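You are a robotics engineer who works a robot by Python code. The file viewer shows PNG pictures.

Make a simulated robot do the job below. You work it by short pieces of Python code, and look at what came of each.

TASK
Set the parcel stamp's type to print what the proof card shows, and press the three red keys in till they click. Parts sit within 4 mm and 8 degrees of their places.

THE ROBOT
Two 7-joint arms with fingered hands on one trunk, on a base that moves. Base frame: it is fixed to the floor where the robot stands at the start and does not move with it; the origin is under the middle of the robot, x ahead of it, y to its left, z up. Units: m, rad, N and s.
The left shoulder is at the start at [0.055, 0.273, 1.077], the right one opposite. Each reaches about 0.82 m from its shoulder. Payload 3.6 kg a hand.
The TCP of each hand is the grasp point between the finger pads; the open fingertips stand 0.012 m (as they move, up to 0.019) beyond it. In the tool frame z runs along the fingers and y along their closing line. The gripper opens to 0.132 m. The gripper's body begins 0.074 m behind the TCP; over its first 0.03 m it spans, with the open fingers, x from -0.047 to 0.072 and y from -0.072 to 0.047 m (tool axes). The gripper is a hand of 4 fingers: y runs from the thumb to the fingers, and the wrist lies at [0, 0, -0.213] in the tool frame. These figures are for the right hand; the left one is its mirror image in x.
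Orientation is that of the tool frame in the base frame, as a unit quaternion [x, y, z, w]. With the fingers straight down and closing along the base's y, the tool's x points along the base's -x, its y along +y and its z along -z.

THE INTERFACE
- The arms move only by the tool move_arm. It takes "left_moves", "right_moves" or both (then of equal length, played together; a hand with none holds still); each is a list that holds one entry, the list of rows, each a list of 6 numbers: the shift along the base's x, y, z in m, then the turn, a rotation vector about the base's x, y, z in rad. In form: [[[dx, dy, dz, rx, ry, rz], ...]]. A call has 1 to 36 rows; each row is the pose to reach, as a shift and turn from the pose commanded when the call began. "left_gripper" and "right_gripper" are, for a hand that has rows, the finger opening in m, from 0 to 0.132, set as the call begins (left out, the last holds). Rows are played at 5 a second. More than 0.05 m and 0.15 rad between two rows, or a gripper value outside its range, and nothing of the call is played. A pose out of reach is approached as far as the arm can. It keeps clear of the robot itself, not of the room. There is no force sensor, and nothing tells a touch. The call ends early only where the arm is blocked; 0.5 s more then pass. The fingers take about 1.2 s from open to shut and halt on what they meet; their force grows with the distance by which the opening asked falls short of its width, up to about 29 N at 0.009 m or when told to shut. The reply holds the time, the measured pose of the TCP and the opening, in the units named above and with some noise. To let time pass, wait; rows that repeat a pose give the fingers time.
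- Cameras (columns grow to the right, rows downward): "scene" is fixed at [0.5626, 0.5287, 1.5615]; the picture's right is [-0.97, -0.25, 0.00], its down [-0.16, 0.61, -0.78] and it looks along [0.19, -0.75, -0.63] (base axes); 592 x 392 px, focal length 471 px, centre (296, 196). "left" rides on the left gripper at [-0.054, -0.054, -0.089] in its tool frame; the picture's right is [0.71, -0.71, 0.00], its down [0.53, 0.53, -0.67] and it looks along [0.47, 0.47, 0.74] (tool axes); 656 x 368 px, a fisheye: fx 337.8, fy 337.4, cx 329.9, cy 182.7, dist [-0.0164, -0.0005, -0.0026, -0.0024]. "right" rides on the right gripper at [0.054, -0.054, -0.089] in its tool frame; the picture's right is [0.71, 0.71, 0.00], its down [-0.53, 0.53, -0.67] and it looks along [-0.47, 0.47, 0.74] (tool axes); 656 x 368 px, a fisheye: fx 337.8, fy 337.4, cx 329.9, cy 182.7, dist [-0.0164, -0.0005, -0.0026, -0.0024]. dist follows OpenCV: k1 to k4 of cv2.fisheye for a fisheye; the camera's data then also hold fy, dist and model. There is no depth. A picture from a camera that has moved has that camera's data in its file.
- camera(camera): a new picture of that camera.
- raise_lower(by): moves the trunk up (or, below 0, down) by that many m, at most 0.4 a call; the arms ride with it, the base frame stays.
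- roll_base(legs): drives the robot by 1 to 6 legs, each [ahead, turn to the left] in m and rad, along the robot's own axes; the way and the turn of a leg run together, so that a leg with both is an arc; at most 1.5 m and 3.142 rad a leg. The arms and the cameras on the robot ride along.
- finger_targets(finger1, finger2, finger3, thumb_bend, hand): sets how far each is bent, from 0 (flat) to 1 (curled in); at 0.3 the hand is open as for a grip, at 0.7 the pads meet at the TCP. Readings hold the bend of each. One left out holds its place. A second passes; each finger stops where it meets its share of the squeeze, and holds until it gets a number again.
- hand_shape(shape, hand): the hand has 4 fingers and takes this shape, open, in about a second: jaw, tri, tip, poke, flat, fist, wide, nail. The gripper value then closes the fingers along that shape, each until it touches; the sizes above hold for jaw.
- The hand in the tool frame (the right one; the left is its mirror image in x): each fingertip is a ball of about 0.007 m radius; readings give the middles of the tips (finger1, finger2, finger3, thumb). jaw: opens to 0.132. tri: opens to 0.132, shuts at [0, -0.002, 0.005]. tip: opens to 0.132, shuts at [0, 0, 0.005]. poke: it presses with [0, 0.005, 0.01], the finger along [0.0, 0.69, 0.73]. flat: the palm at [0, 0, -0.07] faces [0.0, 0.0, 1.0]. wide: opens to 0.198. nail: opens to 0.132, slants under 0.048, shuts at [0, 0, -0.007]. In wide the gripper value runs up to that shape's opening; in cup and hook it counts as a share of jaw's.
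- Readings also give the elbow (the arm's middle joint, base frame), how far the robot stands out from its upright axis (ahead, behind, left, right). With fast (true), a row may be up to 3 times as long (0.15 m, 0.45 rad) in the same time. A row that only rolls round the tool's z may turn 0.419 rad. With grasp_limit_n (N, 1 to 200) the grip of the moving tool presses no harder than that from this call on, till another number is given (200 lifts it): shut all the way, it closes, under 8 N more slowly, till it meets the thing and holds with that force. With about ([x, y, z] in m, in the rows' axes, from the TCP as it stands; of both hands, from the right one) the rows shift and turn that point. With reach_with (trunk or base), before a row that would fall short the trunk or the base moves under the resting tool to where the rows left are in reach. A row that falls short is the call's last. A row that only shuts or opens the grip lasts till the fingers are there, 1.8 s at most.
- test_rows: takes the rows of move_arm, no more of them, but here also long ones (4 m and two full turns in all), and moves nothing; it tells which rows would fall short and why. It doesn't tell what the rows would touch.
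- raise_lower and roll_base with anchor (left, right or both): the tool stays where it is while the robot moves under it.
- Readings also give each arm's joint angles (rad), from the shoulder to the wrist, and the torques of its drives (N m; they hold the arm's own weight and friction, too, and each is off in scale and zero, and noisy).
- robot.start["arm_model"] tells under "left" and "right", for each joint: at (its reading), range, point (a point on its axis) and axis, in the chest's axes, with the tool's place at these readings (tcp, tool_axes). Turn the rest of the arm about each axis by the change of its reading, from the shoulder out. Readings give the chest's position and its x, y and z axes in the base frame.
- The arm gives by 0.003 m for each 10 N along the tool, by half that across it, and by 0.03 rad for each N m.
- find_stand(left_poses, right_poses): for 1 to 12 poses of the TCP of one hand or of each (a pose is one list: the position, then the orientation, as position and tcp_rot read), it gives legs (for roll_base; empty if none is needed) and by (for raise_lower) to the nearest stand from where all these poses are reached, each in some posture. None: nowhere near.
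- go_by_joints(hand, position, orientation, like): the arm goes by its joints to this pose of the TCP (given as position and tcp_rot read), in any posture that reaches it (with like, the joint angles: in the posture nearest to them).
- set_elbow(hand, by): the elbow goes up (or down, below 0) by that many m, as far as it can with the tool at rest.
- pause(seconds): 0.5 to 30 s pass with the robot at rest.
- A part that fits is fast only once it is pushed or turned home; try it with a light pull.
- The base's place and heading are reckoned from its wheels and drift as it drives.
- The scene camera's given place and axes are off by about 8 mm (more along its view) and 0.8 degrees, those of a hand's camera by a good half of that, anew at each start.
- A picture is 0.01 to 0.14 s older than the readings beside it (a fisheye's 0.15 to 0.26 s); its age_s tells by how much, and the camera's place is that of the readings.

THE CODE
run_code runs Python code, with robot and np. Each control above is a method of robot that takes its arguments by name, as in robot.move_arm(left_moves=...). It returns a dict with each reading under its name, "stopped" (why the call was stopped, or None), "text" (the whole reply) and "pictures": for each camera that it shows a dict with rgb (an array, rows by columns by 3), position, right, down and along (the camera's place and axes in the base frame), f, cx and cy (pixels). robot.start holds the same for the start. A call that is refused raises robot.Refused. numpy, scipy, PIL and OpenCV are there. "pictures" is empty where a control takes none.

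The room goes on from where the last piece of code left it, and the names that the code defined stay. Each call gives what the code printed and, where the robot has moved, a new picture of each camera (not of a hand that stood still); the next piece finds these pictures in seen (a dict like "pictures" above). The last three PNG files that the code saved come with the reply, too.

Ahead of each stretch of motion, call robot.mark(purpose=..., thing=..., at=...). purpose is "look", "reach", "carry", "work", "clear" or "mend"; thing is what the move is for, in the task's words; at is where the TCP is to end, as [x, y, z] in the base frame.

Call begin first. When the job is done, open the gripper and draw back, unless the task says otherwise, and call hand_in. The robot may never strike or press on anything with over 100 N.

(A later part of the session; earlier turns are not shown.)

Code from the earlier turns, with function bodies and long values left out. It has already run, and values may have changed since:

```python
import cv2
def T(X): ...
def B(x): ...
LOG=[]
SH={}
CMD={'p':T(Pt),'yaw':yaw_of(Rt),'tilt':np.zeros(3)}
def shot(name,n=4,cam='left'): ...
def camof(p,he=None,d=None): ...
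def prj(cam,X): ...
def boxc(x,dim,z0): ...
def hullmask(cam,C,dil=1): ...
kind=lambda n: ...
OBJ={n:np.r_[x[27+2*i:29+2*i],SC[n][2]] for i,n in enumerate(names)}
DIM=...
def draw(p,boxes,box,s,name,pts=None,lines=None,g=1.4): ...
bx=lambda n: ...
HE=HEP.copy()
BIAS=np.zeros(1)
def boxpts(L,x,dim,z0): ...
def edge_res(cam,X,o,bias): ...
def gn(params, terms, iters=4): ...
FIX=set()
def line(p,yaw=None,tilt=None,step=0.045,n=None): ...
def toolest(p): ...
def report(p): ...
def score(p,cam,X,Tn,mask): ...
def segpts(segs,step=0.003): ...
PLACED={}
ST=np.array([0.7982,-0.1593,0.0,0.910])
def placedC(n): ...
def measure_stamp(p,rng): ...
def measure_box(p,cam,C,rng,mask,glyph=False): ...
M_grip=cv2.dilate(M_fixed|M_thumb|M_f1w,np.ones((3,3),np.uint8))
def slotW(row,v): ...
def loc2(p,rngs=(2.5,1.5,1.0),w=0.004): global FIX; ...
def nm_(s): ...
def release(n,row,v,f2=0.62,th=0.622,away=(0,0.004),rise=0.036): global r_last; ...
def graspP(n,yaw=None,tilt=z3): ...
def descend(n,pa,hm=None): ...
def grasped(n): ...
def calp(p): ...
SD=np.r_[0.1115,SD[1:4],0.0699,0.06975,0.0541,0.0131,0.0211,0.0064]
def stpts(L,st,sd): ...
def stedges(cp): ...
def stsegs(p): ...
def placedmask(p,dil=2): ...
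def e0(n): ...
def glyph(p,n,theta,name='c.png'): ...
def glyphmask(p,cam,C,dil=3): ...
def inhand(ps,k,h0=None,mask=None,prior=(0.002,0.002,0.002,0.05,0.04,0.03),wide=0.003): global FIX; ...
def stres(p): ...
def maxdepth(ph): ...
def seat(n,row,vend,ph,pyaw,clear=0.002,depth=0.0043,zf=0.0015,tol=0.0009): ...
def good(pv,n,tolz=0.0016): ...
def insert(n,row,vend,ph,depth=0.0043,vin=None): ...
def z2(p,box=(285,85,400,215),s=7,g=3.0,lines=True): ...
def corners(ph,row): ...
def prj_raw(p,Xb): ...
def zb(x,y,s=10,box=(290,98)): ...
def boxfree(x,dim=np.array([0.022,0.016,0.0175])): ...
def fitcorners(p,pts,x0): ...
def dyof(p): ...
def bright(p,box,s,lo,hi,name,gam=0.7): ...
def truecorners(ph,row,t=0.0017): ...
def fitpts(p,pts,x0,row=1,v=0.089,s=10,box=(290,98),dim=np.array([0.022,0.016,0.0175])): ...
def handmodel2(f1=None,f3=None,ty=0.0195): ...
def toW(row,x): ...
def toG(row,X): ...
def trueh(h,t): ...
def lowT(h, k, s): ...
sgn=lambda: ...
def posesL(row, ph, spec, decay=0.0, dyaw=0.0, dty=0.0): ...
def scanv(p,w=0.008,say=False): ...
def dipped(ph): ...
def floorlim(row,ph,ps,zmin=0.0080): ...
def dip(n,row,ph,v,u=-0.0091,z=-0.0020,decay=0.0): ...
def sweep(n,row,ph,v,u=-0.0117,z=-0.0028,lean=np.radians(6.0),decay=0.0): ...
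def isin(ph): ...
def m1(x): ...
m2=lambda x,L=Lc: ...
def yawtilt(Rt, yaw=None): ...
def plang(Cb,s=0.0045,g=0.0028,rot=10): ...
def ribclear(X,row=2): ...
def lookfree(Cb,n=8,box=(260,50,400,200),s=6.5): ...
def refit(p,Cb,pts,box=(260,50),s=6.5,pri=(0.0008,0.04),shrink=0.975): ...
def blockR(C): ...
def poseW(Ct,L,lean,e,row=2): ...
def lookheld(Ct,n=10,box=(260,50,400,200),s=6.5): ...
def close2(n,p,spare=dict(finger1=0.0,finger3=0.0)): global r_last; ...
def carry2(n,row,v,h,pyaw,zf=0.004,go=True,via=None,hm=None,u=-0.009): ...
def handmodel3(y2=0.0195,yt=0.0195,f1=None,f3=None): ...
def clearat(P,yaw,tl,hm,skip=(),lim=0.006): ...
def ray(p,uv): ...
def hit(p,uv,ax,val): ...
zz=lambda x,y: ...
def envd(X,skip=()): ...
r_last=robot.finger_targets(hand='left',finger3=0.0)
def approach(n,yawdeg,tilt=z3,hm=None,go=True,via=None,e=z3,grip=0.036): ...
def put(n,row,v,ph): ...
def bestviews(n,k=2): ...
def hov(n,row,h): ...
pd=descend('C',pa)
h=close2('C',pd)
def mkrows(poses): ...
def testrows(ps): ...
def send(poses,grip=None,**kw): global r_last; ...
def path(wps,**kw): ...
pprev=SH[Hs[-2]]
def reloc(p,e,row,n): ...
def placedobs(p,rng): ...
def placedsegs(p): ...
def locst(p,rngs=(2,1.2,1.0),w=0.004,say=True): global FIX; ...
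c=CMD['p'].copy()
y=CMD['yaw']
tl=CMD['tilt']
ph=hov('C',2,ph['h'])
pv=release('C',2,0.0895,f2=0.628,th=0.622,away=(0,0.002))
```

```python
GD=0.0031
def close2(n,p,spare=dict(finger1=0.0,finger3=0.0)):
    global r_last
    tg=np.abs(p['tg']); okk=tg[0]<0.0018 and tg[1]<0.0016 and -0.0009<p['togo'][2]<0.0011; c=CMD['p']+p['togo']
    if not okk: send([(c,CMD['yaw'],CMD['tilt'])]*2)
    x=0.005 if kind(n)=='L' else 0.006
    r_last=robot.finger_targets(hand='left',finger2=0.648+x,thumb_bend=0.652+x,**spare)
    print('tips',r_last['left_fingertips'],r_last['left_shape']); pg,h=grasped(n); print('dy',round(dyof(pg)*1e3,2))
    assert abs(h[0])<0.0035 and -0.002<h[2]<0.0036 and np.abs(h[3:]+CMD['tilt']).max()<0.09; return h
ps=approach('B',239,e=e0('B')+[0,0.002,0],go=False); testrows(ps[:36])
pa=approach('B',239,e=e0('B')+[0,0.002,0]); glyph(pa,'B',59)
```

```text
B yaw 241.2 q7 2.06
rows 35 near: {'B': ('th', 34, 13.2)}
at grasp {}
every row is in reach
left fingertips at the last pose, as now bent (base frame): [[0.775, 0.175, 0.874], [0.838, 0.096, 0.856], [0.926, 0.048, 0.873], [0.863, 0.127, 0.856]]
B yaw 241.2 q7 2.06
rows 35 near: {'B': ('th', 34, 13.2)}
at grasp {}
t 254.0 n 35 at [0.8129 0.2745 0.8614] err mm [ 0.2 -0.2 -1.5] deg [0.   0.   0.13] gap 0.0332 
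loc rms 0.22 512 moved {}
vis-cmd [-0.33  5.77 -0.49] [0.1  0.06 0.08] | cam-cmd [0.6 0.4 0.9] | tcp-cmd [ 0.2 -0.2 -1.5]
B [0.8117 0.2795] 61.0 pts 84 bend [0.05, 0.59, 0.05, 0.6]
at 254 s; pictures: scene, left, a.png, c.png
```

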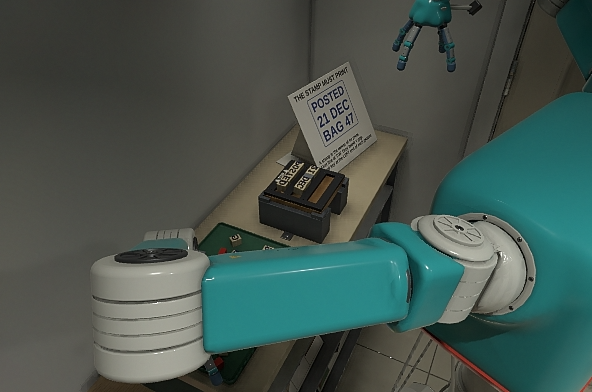

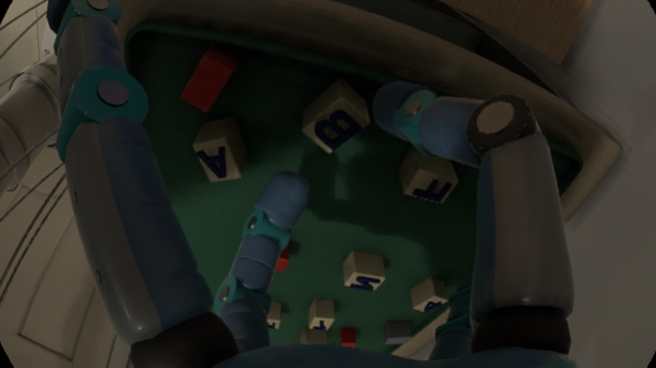

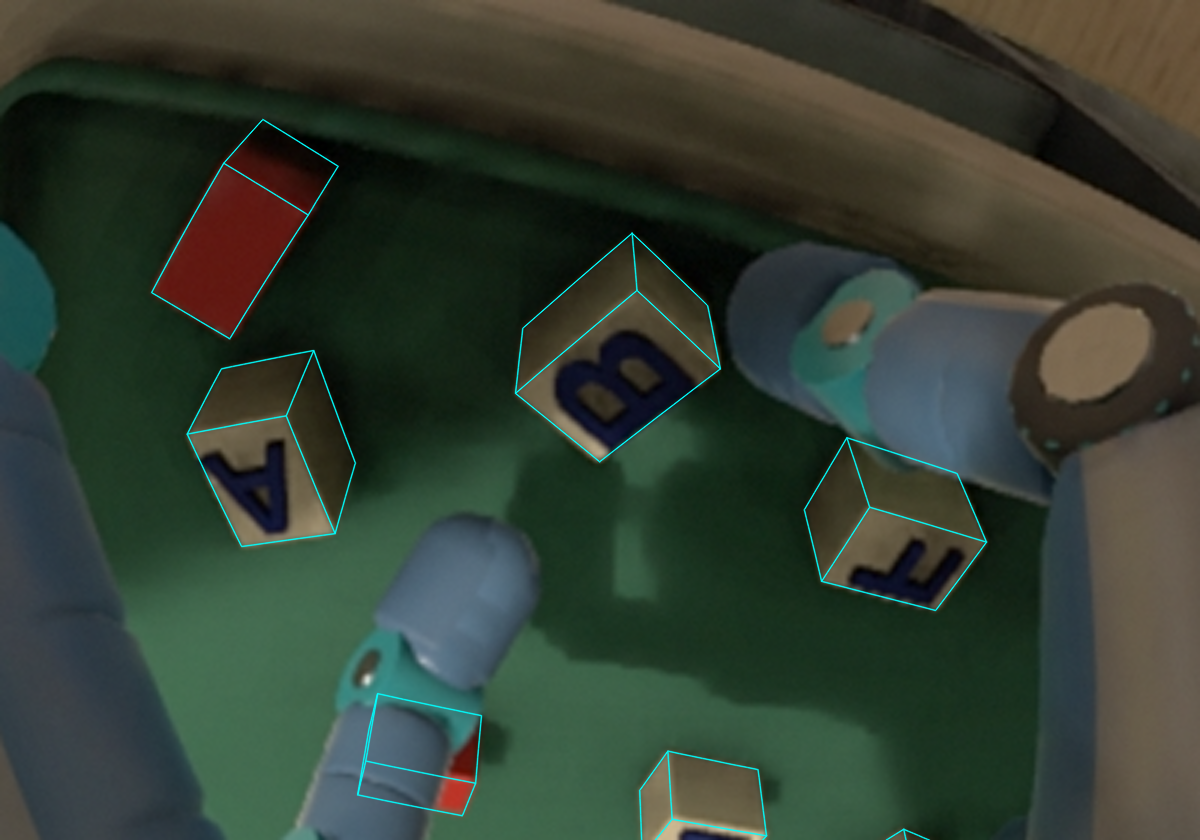

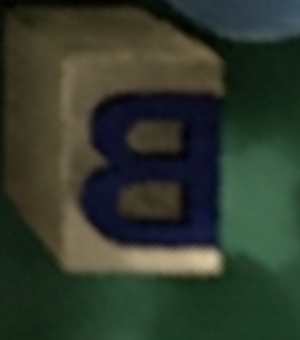

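```python
import inspect as _i
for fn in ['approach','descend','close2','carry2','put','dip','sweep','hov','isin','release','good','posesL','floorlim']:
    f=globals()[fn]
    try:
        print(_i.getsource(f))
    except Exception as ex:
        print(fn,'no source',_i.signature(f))
```

```text
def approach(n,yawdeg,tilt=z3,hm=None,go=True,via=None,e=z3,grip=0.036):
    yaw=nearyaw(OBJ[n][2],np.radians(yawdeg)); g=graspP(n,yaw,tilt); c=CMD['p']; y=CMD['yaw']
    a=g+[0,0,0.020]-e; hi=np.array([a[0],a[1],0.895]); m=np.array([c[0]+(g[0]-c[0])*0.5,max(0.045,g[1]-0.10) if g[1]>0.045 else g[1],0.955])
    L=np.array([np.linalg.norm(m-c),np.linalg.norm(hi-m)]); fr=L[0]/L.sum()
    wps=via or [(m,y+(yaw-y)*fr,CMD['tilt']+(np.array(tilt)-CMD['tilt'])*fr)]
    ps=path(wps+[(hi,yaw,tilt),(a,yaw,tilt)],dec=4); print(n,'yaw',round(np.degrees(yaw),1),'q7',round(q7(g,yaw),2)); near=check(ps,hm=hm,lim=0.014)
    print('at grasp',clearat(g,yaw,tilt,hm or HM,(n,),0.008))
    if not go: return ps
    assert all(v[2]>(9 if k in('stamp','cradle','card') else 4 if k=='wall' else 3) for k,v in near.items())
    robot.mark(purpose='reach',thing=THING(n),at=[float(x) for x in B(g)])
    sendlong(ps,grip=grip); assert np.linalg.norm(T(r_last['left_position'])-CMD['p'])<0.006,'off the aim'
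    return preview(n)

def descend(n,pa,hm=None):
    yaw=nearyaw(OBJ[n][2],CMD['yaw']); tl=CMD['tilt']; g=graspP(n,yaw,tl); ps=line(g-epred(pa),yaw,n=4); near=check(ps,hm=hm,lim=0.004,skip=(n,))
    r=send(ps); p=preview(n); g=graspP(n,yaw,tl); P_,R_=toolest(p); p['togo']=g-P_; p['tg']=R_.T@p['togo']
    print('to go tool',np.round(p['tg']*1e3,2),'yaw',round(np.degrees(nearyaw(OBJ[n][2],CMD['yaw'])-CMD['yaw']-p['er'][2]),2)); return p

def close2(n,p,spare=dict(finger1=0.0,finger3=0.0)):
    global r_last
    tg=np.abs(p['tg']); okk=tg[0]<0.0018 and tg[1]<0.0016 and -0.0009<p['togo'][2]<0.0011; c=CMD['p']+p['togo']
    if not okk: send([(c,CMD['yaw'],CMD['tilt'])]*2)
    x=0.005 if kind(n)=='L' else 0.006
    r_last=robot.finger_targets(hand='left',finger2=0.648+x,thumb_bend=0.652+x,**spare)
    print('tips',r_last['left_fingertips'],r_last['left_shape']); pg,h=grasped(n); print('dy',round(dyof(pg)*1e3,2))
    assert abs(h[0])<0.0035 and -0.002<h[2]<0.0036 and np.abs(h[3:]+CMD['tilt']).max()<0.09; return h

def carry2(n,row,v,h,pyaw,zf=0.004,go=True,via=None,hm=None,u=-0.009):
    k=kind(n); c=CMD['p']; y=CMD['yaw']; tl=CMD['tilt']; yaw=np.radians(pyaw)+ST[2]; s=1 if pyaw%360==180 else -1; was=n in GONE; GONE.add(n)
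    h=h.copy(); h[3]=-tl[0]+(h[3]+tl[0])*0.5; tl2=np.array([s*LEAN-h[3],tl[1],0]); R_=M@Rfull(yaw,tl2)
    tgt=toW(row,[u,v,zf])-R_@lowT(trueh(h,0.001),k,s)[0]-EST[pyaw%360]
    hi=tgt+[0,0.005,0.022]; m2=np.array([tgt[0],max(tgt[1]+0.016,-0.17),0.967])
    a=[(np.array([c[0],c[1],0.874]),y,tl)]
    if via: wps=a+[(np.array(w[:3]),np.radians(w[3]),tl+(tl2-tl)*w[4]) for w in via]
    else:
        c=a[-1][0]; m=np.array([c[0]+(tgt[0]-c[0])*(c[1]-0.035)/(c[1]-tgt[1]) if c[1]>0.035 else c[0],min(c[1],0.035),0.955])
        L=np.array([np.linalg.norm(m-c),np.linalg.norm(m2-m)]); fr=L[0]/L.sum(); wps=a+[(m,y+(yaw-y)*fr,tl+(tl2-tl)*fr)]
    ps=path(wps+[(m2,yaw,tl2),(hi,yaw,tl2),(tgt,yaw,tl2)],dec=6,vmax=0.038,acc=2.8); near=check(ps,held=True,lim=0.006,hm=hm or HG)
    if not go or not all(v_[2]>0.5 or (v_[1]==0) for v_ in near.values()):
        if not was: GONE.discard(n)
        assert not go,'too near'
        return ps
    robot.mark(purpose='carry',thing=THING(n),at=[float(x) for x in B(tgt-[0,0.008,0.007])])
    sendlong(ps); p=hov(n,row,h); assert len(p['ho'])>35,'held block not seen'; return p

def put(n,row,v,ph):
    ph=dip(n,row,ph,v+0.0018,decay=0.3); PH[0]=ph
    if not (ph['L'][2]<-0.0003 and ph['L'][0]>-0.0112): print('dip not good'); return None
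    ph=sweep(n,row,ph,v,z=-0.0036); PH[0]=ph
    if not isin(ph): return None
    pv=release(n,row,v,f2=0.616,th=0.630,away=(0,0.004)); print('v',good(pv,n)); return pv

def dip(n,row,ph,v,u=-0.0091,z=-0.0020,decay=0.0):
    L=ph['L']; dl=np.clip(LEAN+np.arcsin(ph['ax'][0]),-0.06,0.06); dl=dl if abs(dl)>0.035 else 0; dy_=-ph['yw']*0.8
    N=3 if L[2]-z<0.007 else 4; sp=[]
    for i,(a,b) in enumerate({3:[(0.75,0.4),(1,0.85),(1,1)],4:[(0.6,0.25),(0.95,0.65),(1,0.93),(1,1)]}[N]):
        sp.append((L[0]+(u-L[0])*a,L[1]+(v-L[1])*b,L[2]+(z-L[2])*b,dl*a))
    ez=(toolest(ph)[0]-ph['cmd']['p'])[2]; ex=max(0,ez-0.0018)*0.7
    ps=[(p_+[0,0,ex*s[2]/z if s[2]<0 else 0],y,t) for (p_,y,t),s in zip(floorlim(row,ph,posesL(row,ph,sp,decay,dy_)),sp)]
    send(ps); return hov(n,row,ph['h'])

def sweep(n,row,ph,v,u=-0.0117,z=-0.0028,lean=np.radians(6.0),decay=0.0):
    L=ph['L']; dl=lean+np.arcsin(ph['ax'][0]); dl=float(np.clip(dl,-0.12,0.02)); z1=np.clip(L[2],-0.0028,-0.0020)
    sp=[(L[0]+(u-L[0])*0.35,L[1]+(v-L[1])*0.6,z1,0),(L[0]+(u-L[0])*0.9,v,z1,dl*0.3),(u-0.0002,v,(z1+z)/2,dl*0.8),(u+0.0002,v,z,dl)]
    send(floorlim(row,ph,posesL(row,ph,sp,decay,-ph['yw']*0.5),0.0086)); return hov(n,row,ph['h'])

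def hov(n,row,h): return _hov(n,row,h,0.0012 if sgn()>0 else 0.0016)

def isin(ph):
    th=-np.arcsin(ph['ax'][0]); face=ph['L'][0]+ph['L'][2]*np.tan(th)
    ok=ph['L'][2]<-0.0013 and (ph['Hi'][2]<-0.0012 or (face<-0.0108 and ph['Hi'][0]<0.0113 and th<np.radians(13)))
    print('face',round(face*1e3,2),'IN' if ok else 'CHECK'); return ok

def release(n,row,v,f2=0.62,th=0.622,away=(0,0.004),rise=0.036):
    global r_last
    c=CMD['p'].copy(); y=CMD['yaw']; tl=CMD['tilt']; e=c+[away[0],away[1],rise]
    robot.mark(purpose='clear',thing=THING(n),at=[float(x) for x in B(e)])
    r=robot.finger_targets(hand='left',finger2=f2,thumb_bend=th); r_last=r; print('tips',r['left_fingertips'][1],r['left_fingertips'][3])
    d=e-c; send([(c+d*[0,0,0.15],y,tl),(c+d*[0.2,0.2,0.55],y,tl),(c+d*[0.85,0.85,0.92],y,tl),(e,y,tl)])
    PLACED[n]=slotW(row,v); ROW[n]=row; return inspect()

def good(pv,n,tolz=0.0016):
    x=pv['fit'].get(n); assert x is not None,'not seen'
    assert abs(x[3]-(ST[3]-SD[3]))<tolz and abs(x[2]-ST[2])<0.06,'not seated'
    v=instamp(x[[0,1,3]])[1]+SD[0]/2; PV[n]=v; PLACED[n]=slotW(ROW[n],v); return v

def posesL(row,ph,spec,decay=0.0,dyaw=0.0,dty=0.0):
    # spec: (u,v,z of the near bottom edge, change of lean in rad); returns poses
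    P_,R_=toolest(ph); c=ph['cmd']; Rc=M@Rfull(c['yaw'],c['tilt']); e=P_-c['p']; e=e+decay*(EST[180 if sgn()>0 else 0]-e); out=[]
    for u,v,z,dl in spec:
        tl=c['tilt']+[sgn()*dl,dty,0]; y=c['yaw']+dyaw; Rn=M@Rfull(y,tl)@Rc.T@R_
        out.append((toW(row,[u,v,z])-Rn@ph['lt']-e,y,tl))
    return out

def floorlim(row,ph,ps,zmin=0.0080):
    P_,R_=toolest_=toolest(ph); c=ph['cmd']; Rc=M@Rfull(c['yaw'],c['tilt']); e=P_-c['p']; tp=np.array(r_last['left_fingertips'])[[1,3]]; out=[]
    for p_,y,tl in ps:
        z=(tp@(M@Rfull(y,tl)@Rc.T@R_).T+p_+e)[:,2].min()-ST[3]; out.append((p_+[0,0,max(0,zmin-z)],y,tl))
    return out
at 254 s; pictures: none, as the robot has not moved
```

```python
robot.mark(purpose='reach',thing='letter B',at=[float(x) for x in B(graspP('B'))])
pd=descend('B',pa); h=close2('B',pd); print(h)
ps=carry2('B',3,0.0145,h,180,go=False)
```

```text
rows 4 near: {}
t 255.3 n 4 at [0.8123 0.2758 0.8431] err mm [-1.   0.4  1.7] deg [ 0.4  -0.41  0.36] gap 0.037 
loc rms 0.19 427 moved {}
vis-cmd [-1.21  5.9   1.71] [ 0.46 -0.38  0.4 ] | cam-cmd [-0.6 -0.8  2.4] | tcp-cmd [-1.   0.4  1.7]
B [0.8118 0.2795] 60.7 pts 95 bend [0.05, 0.59, 0.05, 0.58]
to go tool [0.32 0.17 2.12] yaw -0.62
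t 255.8 n 2 at [0.8126 0.276  0.8433] err mm [-0.9  0.9  4. ] deg [ 0.51 -0.43  0.47] gap 0.0355 
tips [[-0.098, -0.0004, -0.0111], [0.0001, 0.0144, 0.0053], [0.0994, -0.0003, -0.0105], [0.0006, -0.0135, 0.0062]] fingers
in hand mm [ 0.53  3.11 -2.18] deg [-1.59 -0.01 -0.26] sd [0.25 0.22 0.37 0.46 0.43 0.33] rms 0.15 76
dy 2.88
Traceback (most recent call last):
  File "code165", line 2, in <module>
    pd=descend('B',pa); h=close2('B',pd); print(h)
                          ~~~~~~^^^^^^^^
  File "code161", line 9, in close2
    assert abs(h[0])<0.0035 and -0.002<h[2]<0.0036 and np.abs(h[3:]+CMD['tilt']).max()<0.09; return h
           ^^^^^^^^^^^^^^^^^^^^^^^^^^^^^^^^^^^^^^^^^^^^^^^^^^^^^^^^^^^^^^^^^^^^^^^^^^^^^^^^
AssertionError
at 257 s; pictures: scene, left, a.png, b.png
```

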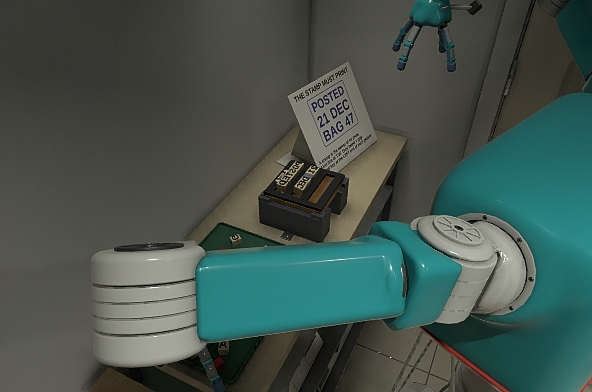

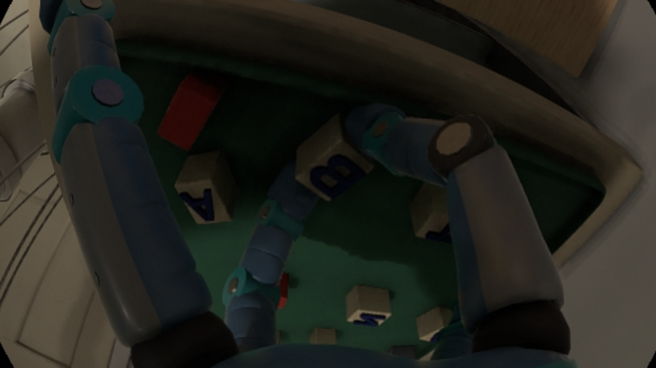

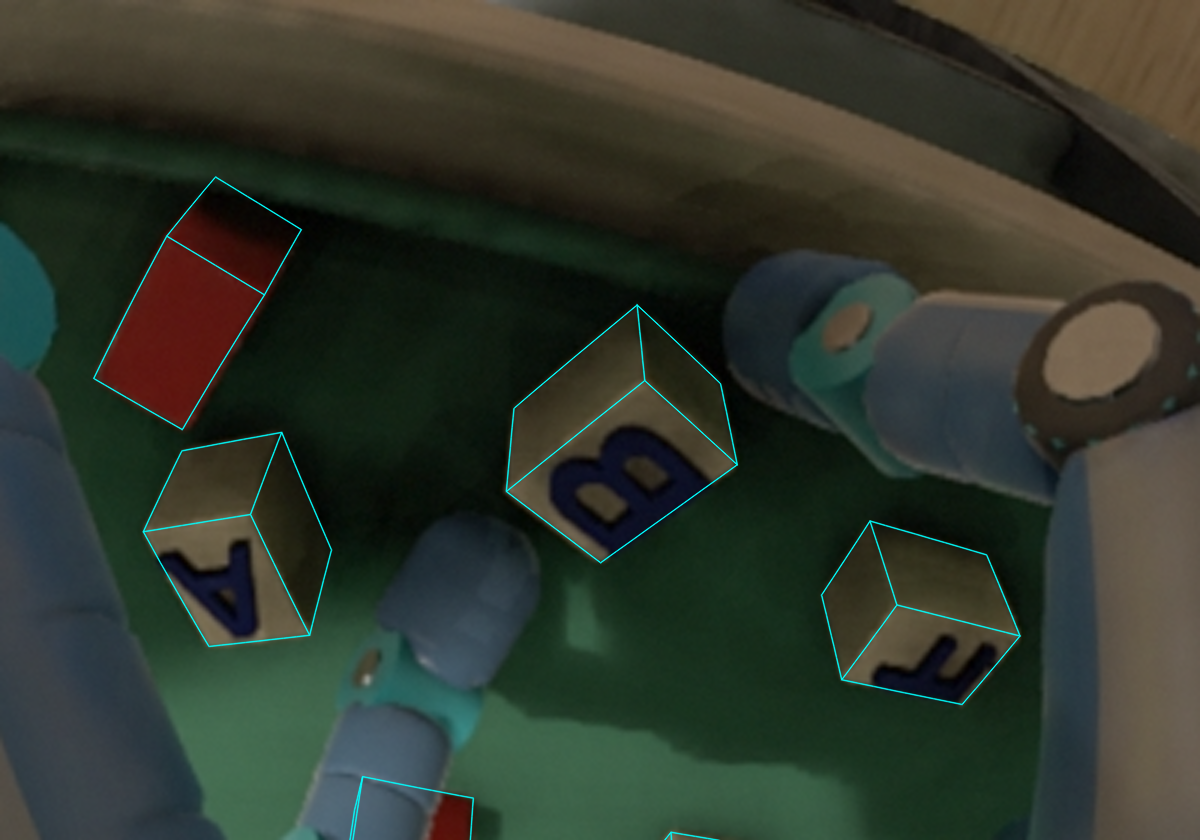

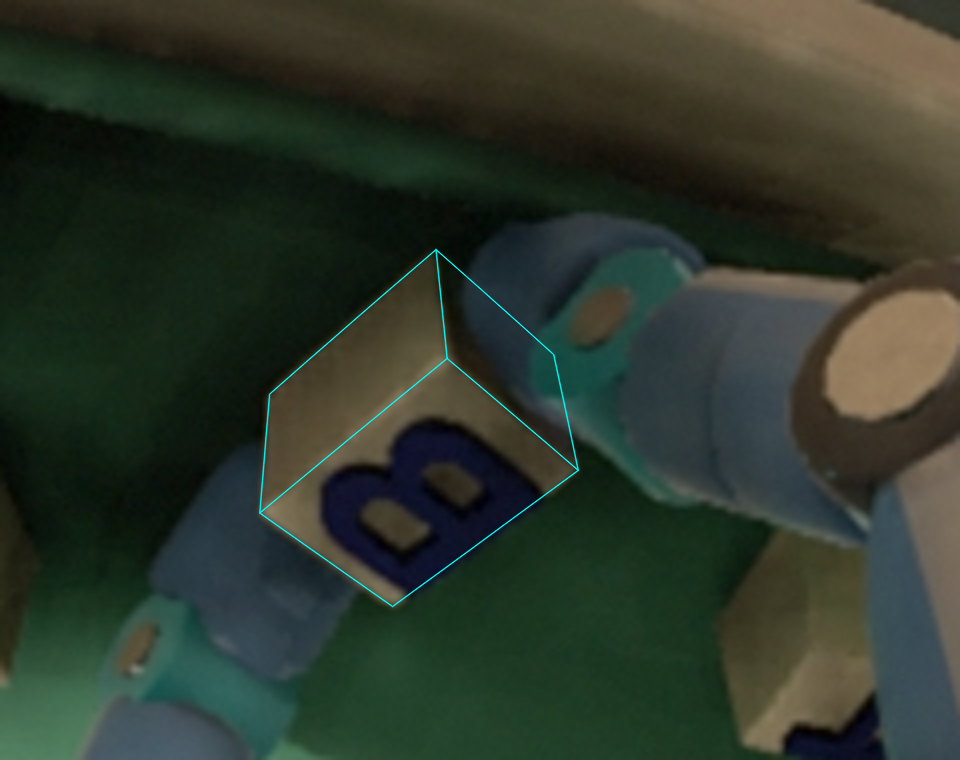

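```python
print(T(r_last['left_position'])-CMD['p'], CMD, r_last['left_joint torques'])
p=shot(nm_('A'),4); p['mask']=M_grip; e,er=loc2(p); p['e']=e; p['er']=er
g=graspP('B'); P_,R_=toolest(p); print('togo',np.round((g-P_)*1e3,2), OBJ['B'], np.degrees(OBJ['B'][2]))
print([ (np.round(l[0]['left_joint torques'][:5],1)) for l in LOG[-3:]])
draw(p,[bx(m) for m in p['objs']],(130,0,530,280),3,'a.png',None,g=1.8);
```

```text
[-0.0014 -0.0006 -0.0001] {'p': array([0.8135, 0.2751, 0.8393]), 'yaw': 4.2055538657363165, 'tilt': array([0., 0., 0.])} [9.16, 4.27, 3.81, -0.48, -0.22, 0.03, -0.16]
loc rms 0.21 278 moved {}
vis-cmd [-1.82  4.38 -2.57] [0.11 0.14 0.33] | cam-cmd [-0.5 -2.1  1.1] | tcp-cmd [-1.4 -0.6 -0.1]
togo [1.13 1.9  4.29] [0.8123 0.2798 1.0679] 61.18625748971262
[array([ 9.4,  2.9,  5. , -0.2, -0.1]), array([ 7.1,  1.4,  3.4, -0. ,  0.1]), array([6.1, 0.7, 2.1, 0.5, 0.2])]
at 257 s; pictures: a.png
```

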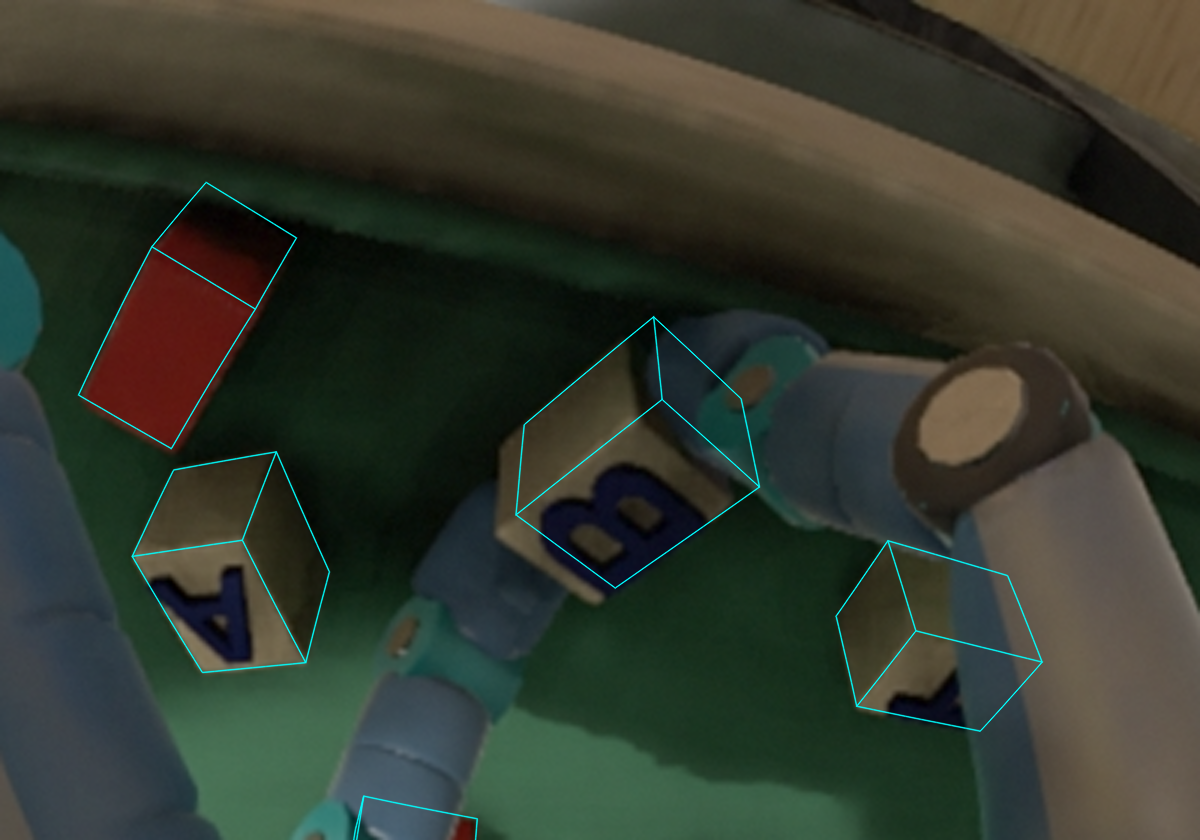

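```python
robot.mark(purpose='mend',thing='letter B',at=[float(x) for x in B(CMD['p']+[0,0,0.0042])])
r_last=robot.finger_targets(hand='left',finger2=0.622,thumb_bend=0.626)
send(line(CMD['p']+[0.0003,0,0.0043],n=2))
p=shot(nm_('A'),4); p['mask']=M_grip; e,er=loc2(p); p['e']=e; p['er']=er
g=graspP('B'); P_,R_=toolest(p); print('togo',np.round((g-P_)*1e3,2),R_.T@(g-P_), OBJ['B'], np.degrees(OBJ['B'][2]))
draw(p,[bx(m) for m in p['objs']],(130,0,530,280),3,'a.png',None,g=1.8);
```

```text
t 258.8 n 2 at [0.8141 0.2734 0.8431] err mm [ 0.3 -1.7 -0.5] deg [-0.02 -0.11  0.11] gap 0.0891 
loc rms 0.23 220 moved {'B': [0.1, -0.9, -0.1], 'k2': [-0.0, 0.9, 0.2]}
vis-cmd [-4.04 -2.55 -1.73] [0.16 0.07 0.33] | cam-cmd [ 0.4 -0.9  0.1] | tcp-cmd [ 0.3 -1.7 -0.5]
togo [ 3.14  7.95 -0.85] [-0.0011 -0.0085  0.0009] [0.8124 0.279  1.0653] 61.039462462890604
at 259 s; pictures: scene, left, a.png
```

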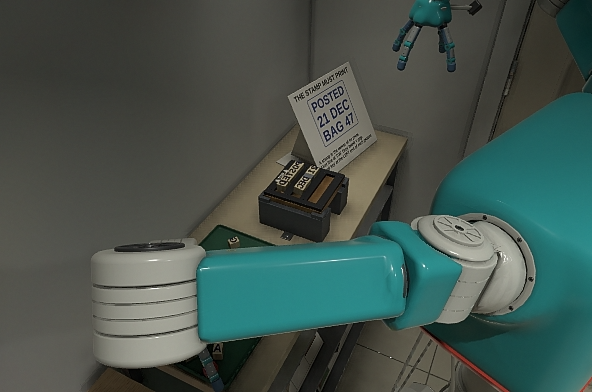

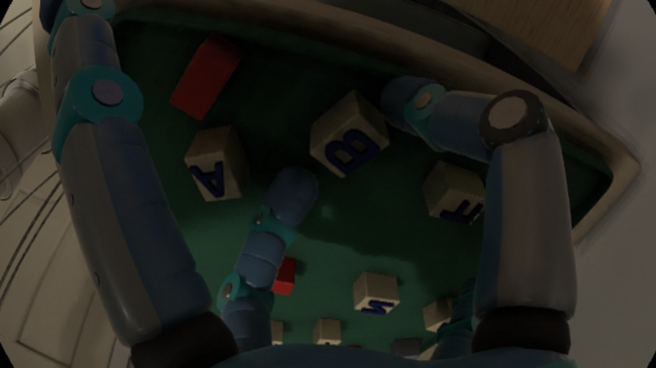

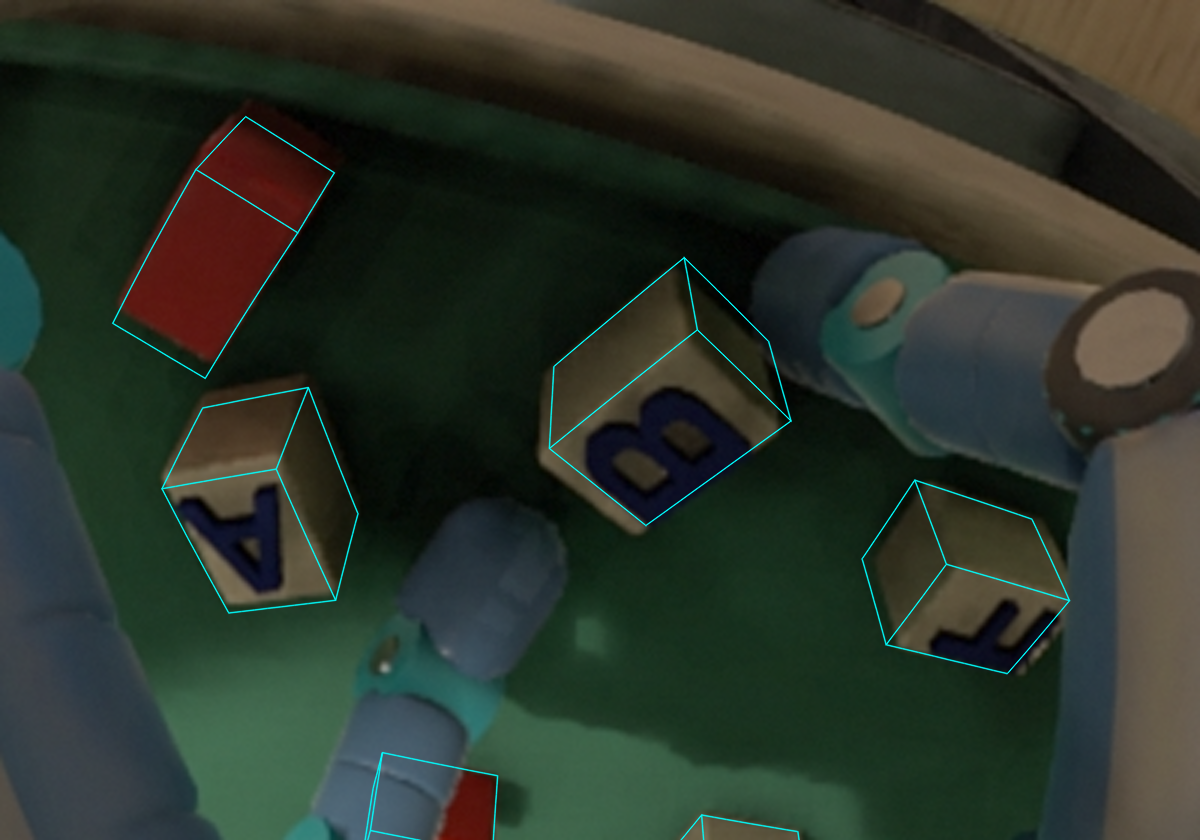

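```python
print({k:v for k,v in r_last.items() if k.startswith('left') })
print(r_last['text'][:1500])
p=SH['A125']; bright(p,(280,20,520,220),5,0,110,'a.png');
p=SH['A124']; bright(p,(280,20,520,220),5,0,110,'b.png');
p=SH['A122']; bright(p,(280,20,520,220),5,0,110,'c.png');
for k in ['A121','A122','G123','A124','A125']: print(k,SH[k]['read']['left_bend'],SH[k]['read']['left_fingertips'])
```

```text
{'left_position': [0.8517, 0.1101, 0.8431], 'left_tcp_rot': [0.939, -0.343, 0.001, 0.0], 'left_finger_gap': 0.0891, 'left_shape': 'fingers', 'left_bend': [0.0, 0.62, 0.0, 0.57], 'left_fingertips': [[-0.098, -0.0004, -0.0111], [0.0003, 0.0202, 0.0044], [0.0994, -0.0003, -0.0105], [0.0002, -0.0304, 0.0058]], 'left_joint angles': [1.613, 1.606, -2.143, 2.0, -1.541, 0.873, 2.072], 'left_joint torques': [8.79, 3.97, 3.85, -1.93, -0.38, 0.44, -0.18], 'left_elbow': [0.7424, 0.3053, 1.2388], "left joints allow a turn about the tool's z of": [5.061, -0.873]}
t: 258.8
left_position: [0.8517, 0.1101, 0.8431]
left_tcp_rot: [0.939, -0.343, 0.001, 0.0]
left_finger_gap: 0.0891
left_shape: fingers
left_bend: [0.0, 0.62, 0.0, 0.57]
left_fingertips: [[-0.098, -0.0004, -0.0111], [0.0003, 0.0202, 0.0044], [0.0994, -0.0003, -0.0105], [0.0002, -0.0304, 0.0058]]
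left_joint angles: [1.613, 1.606, -2.143, 2.0, -1.541, 0.873, 2.072]
left_joint torques: [8.79, 3.97, 3.85, -1.93, -0.38, 0.44, -0.18]
left_elbow: [0.7424, 0.3053, 1.2388]
right_position: [0.5435, -0.5103, 1.1576]
right_tcp_rot: [0.292, 0.956, 0.0, -0.001]
right_finger_gap: 0.1319
right_shape: jaw
right_bend: [0.3, 0.3, 0.3, 0.3]
right_fingertips: [[0.0718, -0.0002, 0.0051], [0.0, 0.0717, 0.0058], [-0.0726, -0.0003, 0.0047], [0.0008, -0.0732, 0.0043]]
right_joint angles: [1.827, 1.096, -1.229, 1.655, 1.976, -1.805, -0.555]
right_joint torques: [14.77, 2.61, 3.65, -2.43, 0.1, -0.2, 0.05]
right_elbow: [0.2782, -0.5984, 1.2925]
left joints allow a turn about the tool's z of: [5.061, -0.873]
trunk travel left (down, up): [-0.426, 0.25]
robot x, y, heading: [0.3005, -0.0724, -0.596]
stands out: [0.527, 0.258, 0.636, 0.515]
chest position: [0.3067, -0.0747, 1.1479]
chest axes: [[0.8281, -0.5599, -0.0294], [0.5601, 0.8284, 0.0004], [0.0241, -0.0168, 0.9996]]
A121 [0.05, 0.59, 0.05, 0.6] [[-0.0964, -0.0001, -0.009], [0.0, 0.0249, 0.0066], [0.096, 0.0001, -0.0099], [0.0004, -0.0238, 0.006]]
A122 [0.05, 0.59, 0.05, 0.58] [[-0.0964, -0.0001, -0.009], [0.0, 0.0249, 0.0066], [0.096, 0.0001, -0.0099], [0.0001, -0.0235, 0.0037]]
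G123 [0.0, 0.65, 0.0, 0.68] [[-0.098, -0.0004, -0.0111], [0.0001, 0.0144, 0.0053], [0.0994, -0.0003, -0.0105], [0.0006, -0.0135, 0.0062]]
A124 [0.0, 0.65, 0.0, 0.68] [[-0.098, -0.0004, -0.0111], [0.0001, 0.0144, 0.0053], [0.0994, -0.0003, -0.0105], [0.0006, -0.0135, 0.0062]]
A125 [0.0, 0.62, 0.0, 0.57] [[-0.098, -0.0004, -0.0111], [0.0003, 0.0202, 0.0044], [0.0994, -0.0003, -0.0105], [0.0002, -0.0304, 0.0058]]
at 259 s; pictures: a.png, b.png, c.png
```

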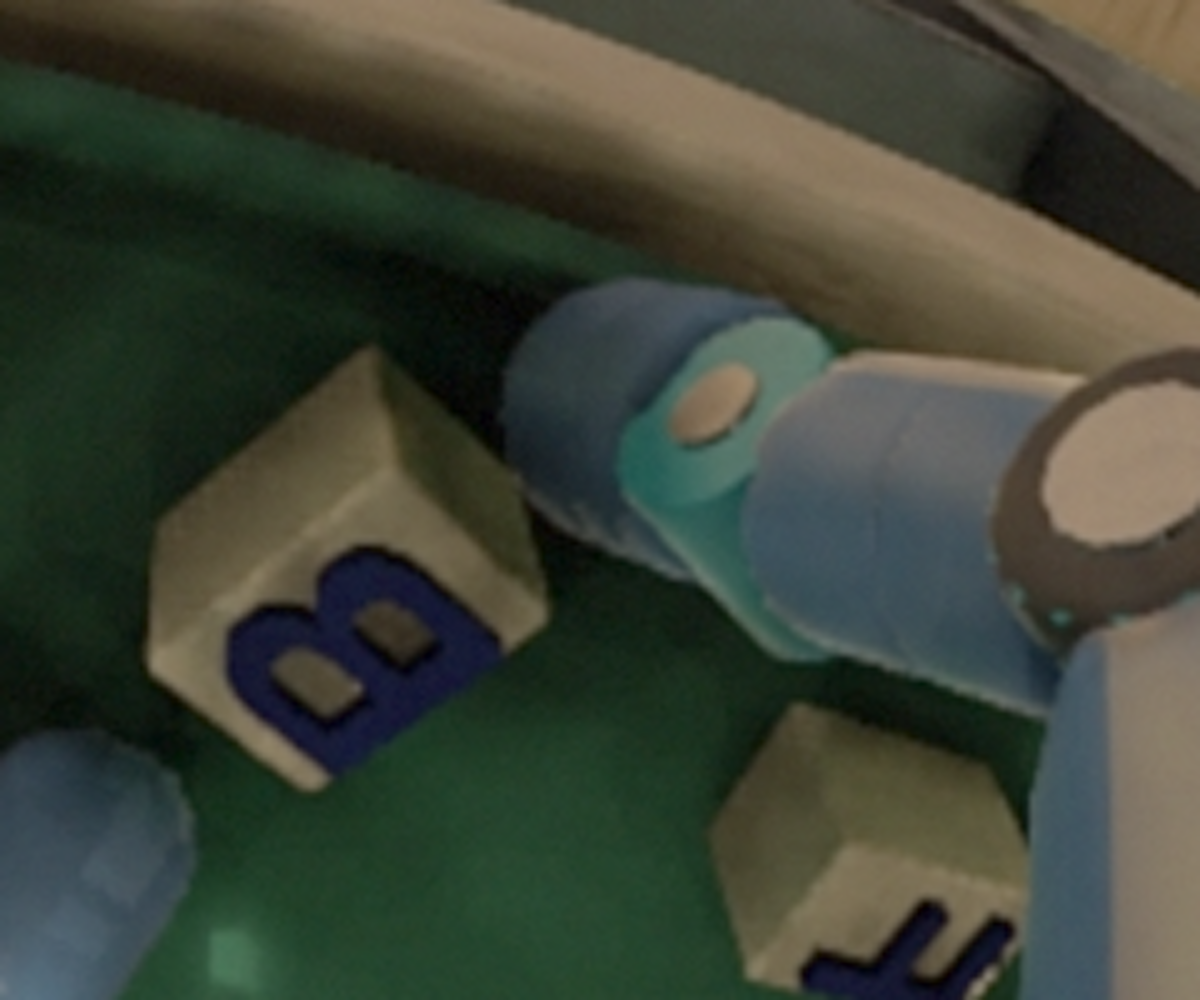

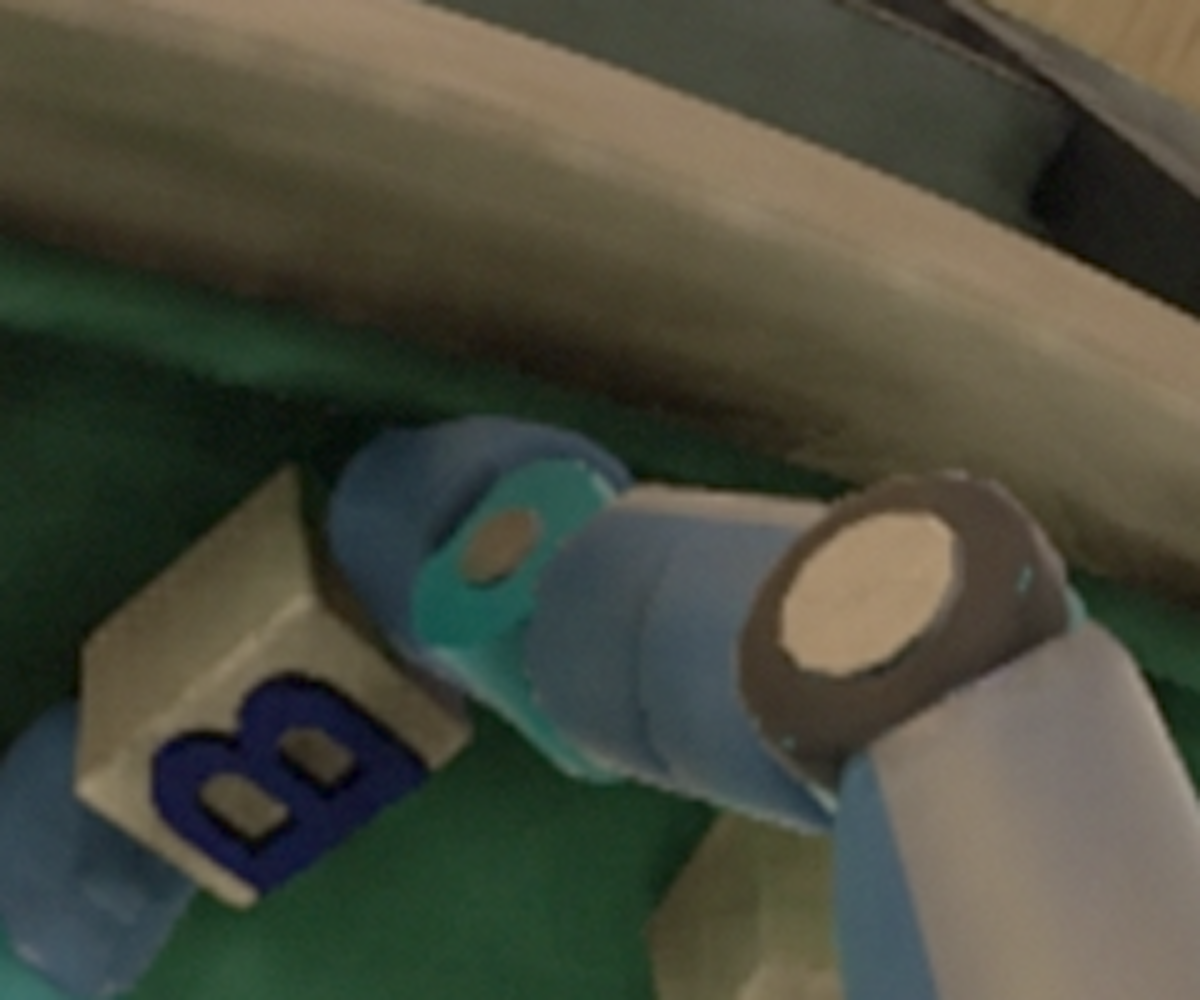

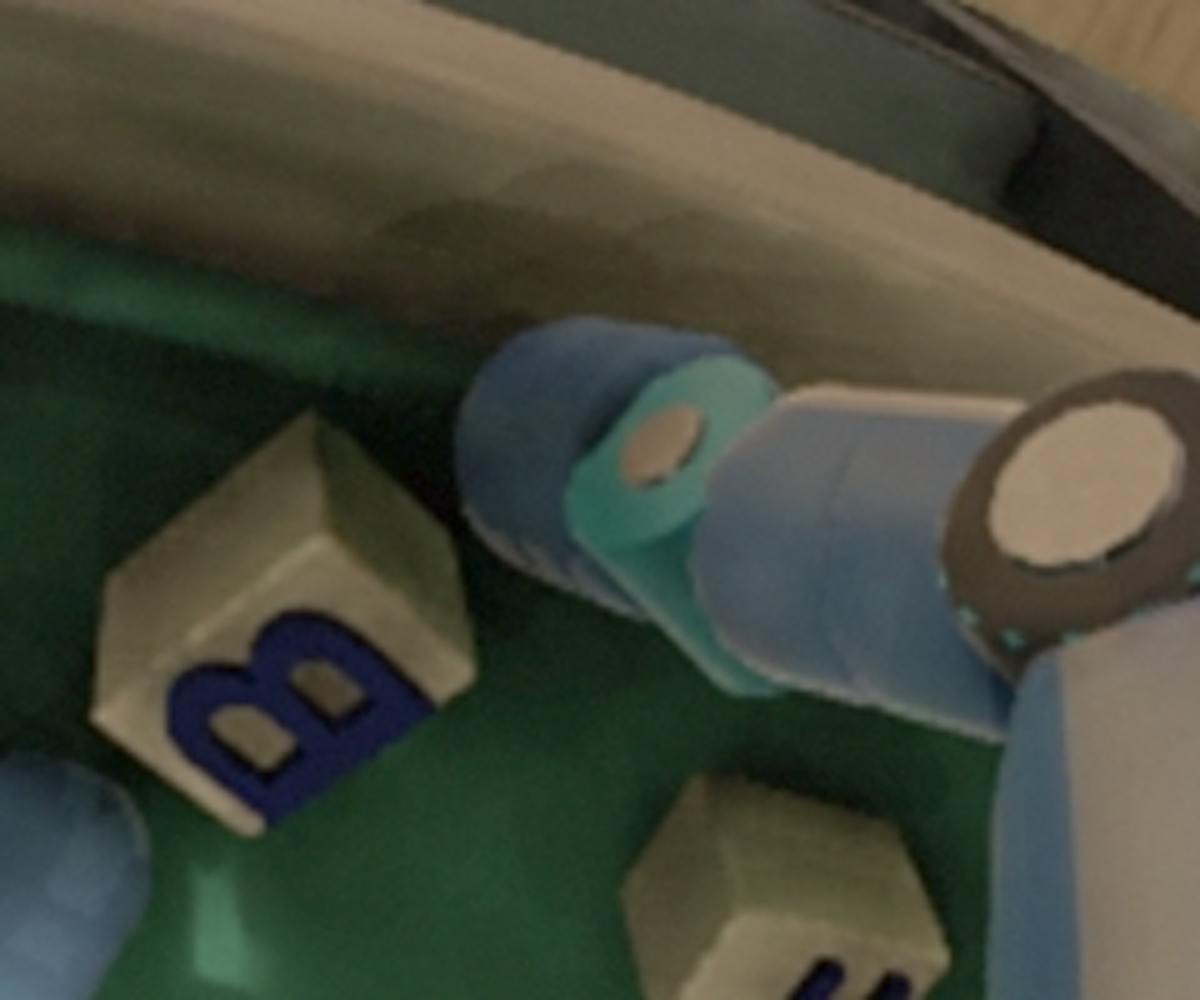

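```python
for k in list(SH)[-45:]:
    rd=SH[k].get('read')
    if rd: print(k,rd['t'],rd['left_bend'],rd['left_fingertips'][1],rd['left_fingertips'][3])
r=robot.camera(camera='left'); print({k:r[k] for k in r if k in('t','left_bend','left_fingertips','left_position')})
```

```text
H81 162.4 [0.0, 0.63, 0.0, 0.66] [0.0001, 0.0175, 0.007] [0.0006, -0.0149, 0.006]
V82 164.9 [0.0, 0.6, 0.0, 0.62] [-0.0002, 0.0223, 0.0063] [0.0001, -0.0195, 0.0049]
A83 168.1 [0.05, 0.59, 0.04, 0.59] [0.0002, 0.0238, 0.0051] [-0.0002, -0.0245, 0.0055]
A84 169.3 [0.05, 0.59, 0.04, 0.59] [0.0002, 0.0238, 0.0051] [-0.0002, -0.0245, 0.0055]
G85 171.1 [0.0, 0.64, 0.0, 0.65] [0.0, 0.0177, 0.0054] [0.0005, -0.0146, 0.0048]
H86 174.8 [0.0, 0.64, 0.0, 0.65] [-0.0001, 0.016, 0.0051] [0.0005, -0.0146, 0.0048]
Z87 174.8 [0.0, 0.64, 0.0, 0.65] [-0.0001, 0.016, 0.0051] [0.0005, -0.0146, 0.0048]
Z88 178.5 [0.0, 0.64, 0.0, 0.62] [-0.0001, 0.016, 0.0051] [0.0003, -0.0202, 0.0054]
Z89 179.8 [0.0, 0.64, 0.0, 0.62] [-0.0001, 0.016, 0.0051] [0.0003, -0.0202, 0.0054]
Z90 181.0 [0.0, 0.65, 0.0, 0.67] [-0.001, 0.0134, 0.0063] [0.0003, -0.0112, 0.0056]
Z91 182.2 [0.0, 0.65, 0.0, 0.67] [0.0001, 0.0145, 0.0069] [-0.0002, -0.0118, 0.0062]
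Z92 184.7 [0.0, 0.65, 0.0, 0.68] [0.0, 0.0148, 0.0064] [-0.0002, -0.0098, 0.0052]
Z93 185.9 [0.0, 0.65, 0.0, 0.68] [0.0, 0.0148, 0.0064] [-0.0002, -0.0098, 0.0052]
Z94 187.1 [0.0, 0.65, 0.0, 0.68] [0.0, 0.0148, 0.0064] [-0.0002, -0.0098, 0.0052]
V95 189.3 [0.0, 0.64, 0.0, 0.66] [-0.0003, 0.0165, 0.0057] [-0.0002, -0.0141, 0.0052]
A96 194.1 [0.0, 0.62, 0.0, 0.62] [-0.0007, 0.0196, 0.0049] [0.0003, -0.0206, 0.005]
A97 195.2 [0.0, 0.62, 0.19, 0.62] [-0.0007, 0.0196, 0.0049] [0.0003, -0.0206, 0.005]
A98 197.1 [0.0, 0.62, 0.33, 0.62] [-0.0007, 0.0196, 0.0049] [0.0003, -0.0206, 0.005]
A99 198.3 [0.0, 0.62, 0.33, 0.62] [-0.0007, 0.0196, 0.0049] [0.0003, -0.0206, 0.005]
G100 200.4 [0.0, 0.65, 0.33, 0.65] [-0.0001, 0.0152, 0.005] [-0.0003, -0.0168, 0.0056]
H101 202.9 [0.0, 0.66, 0.33, 0.65] [0.0005, 0.0151, 0.0043] [-0.0003, -0.0168, 0.0056]
H102 205.9 [0.0, 0.64, 0.06, 0.65] [-0.0003, 0.0158, 0.0053] [-0.0003, -0.0168, 0.0056]
H103 207.1 [0.0, 0.64, 0.06, 0.65] [0.0, 0.0148, 0.0059] [-0.0003, -0.0168, 0.0056]
H104 207.8 [0.0, 0.65, 0.06, 0.65] [0.0, 0.0148, 0.0059] [-0.0001, -0.0165, 0.0057]
V105 210.3 [0.0, 0.61, 0.06, 0.63] [-0.0005, 0.0217, 0.0056] [-0.0001, -0.0177, 0.0053]
A106 215.6 [0.04, 0.59, 0.05, 0.6] [0.0002, 0.0249, 0.0047] [-0.0007, -0.0242, 0.005]
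A107 216.6 [0.04, 0.59, 0.05, 0.6] [0.0002, 0.0249, 0.0047] [-0.0007, -0.0242, 0.005]
G108 217.9 [0.0, 0.65, 0.0, 0.64] [-0.0001, 0.0147, 0.0061] [-0.0002, -0.0166, 0.0049]
H109 223.8 [0.0, 0.65, 0.0, 0.64] [0.0005, 0.0149, 0.0042] [-0.0002, -0.0166, 0.0049]
H110 224.7 [0.0, 0.65, 0.0, 0.64] [0.0005, 0.0149, 0.0042] [-0.0002, -0.0166, 0.0049]
H111 226.0 [0.0, 0.64, 0.0, 0.65] [0.0003, 0.0156, 0.0059] [0.0002, -0.0175, 0.0069]
V112 228.8 [0.0, 0.6, 0.0, 0.63] [0.0007, 0.0222, 0.006] [-0.0004, -0.0176, 0.0055]
A113 231.3 [0.04, 0.59, 0.05, 0.58] [-0.0004, 0.0251, 0.0061] [0.0, -0.025, 0.0054]
A114 232.4 [0.04, 0.59, 0.05, 0.58] [-0.0004, 0.0251, 0.0061] [0.0, -0.025, 0.0054]
G115 234.4 [0.0, 0.64, 0.0, 0.65] [-0.0005, 0.0162, 0.0056] [0.0, -0.0165, 0.0057]
H116 241.7 [0.0, 0.64, 0.0, 0.64] [-0.0005, 0.0162, 0.0056] [0.001, -0.0152, 0.0054]
H117 242.9 [0.0, 0.64, 0.0, 0.64] [-0.0005, 0.0162, 0.0056] [0.001, -0.0152, 0.0054]
H118 243.9 [0.0, 0.64, 0.0, 0.64] [-0.0005, 0.0162, 0.0056] [0.001, -0.0152, 0.0054]
H119 244.4 [0.0, 0.64, 0.0, 0.64] [-0.0005, 0.0162, 0.0056] [0.001, -0.0152, 0.0054]
V120 246.7 [0.0, 0.62, 0.0, 0.62] [0.0003, 0.0196, 0.0062] [0.0007, -0.0202, 0.0063]
A121 254.0 [0.05, 0.59, 0.05, 0.6] [0.0, 0.0249, 0.0066] [0.0004, -0.0238, 0.006]
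A122 255.3 [0.05, 0.59, 0.05, 0.58] [0.0, 0.0249, 0.0066] [0.0001, -0.0235, 0.0037]
G123 257.1 [0.0, 0.65, 0.0, 0.68] [0.0001, 0.0144, 0.0053] [0.0006, -0.0135, 0.0062]
A124 257.1 [0.0, 0.65, 0.0, 0.68] [0.0001, 0.0144, 0.0053] [0.0006, -0.0135, 0.0062]
A125 258.8 [0.0, 0.62, 0.0, 0.57] [0.0003, 0.0202, 0.0044] [0.0002, -0.0304, 0.0058]
{}
at 259 s; pictures: none, as the robot has not moved
```

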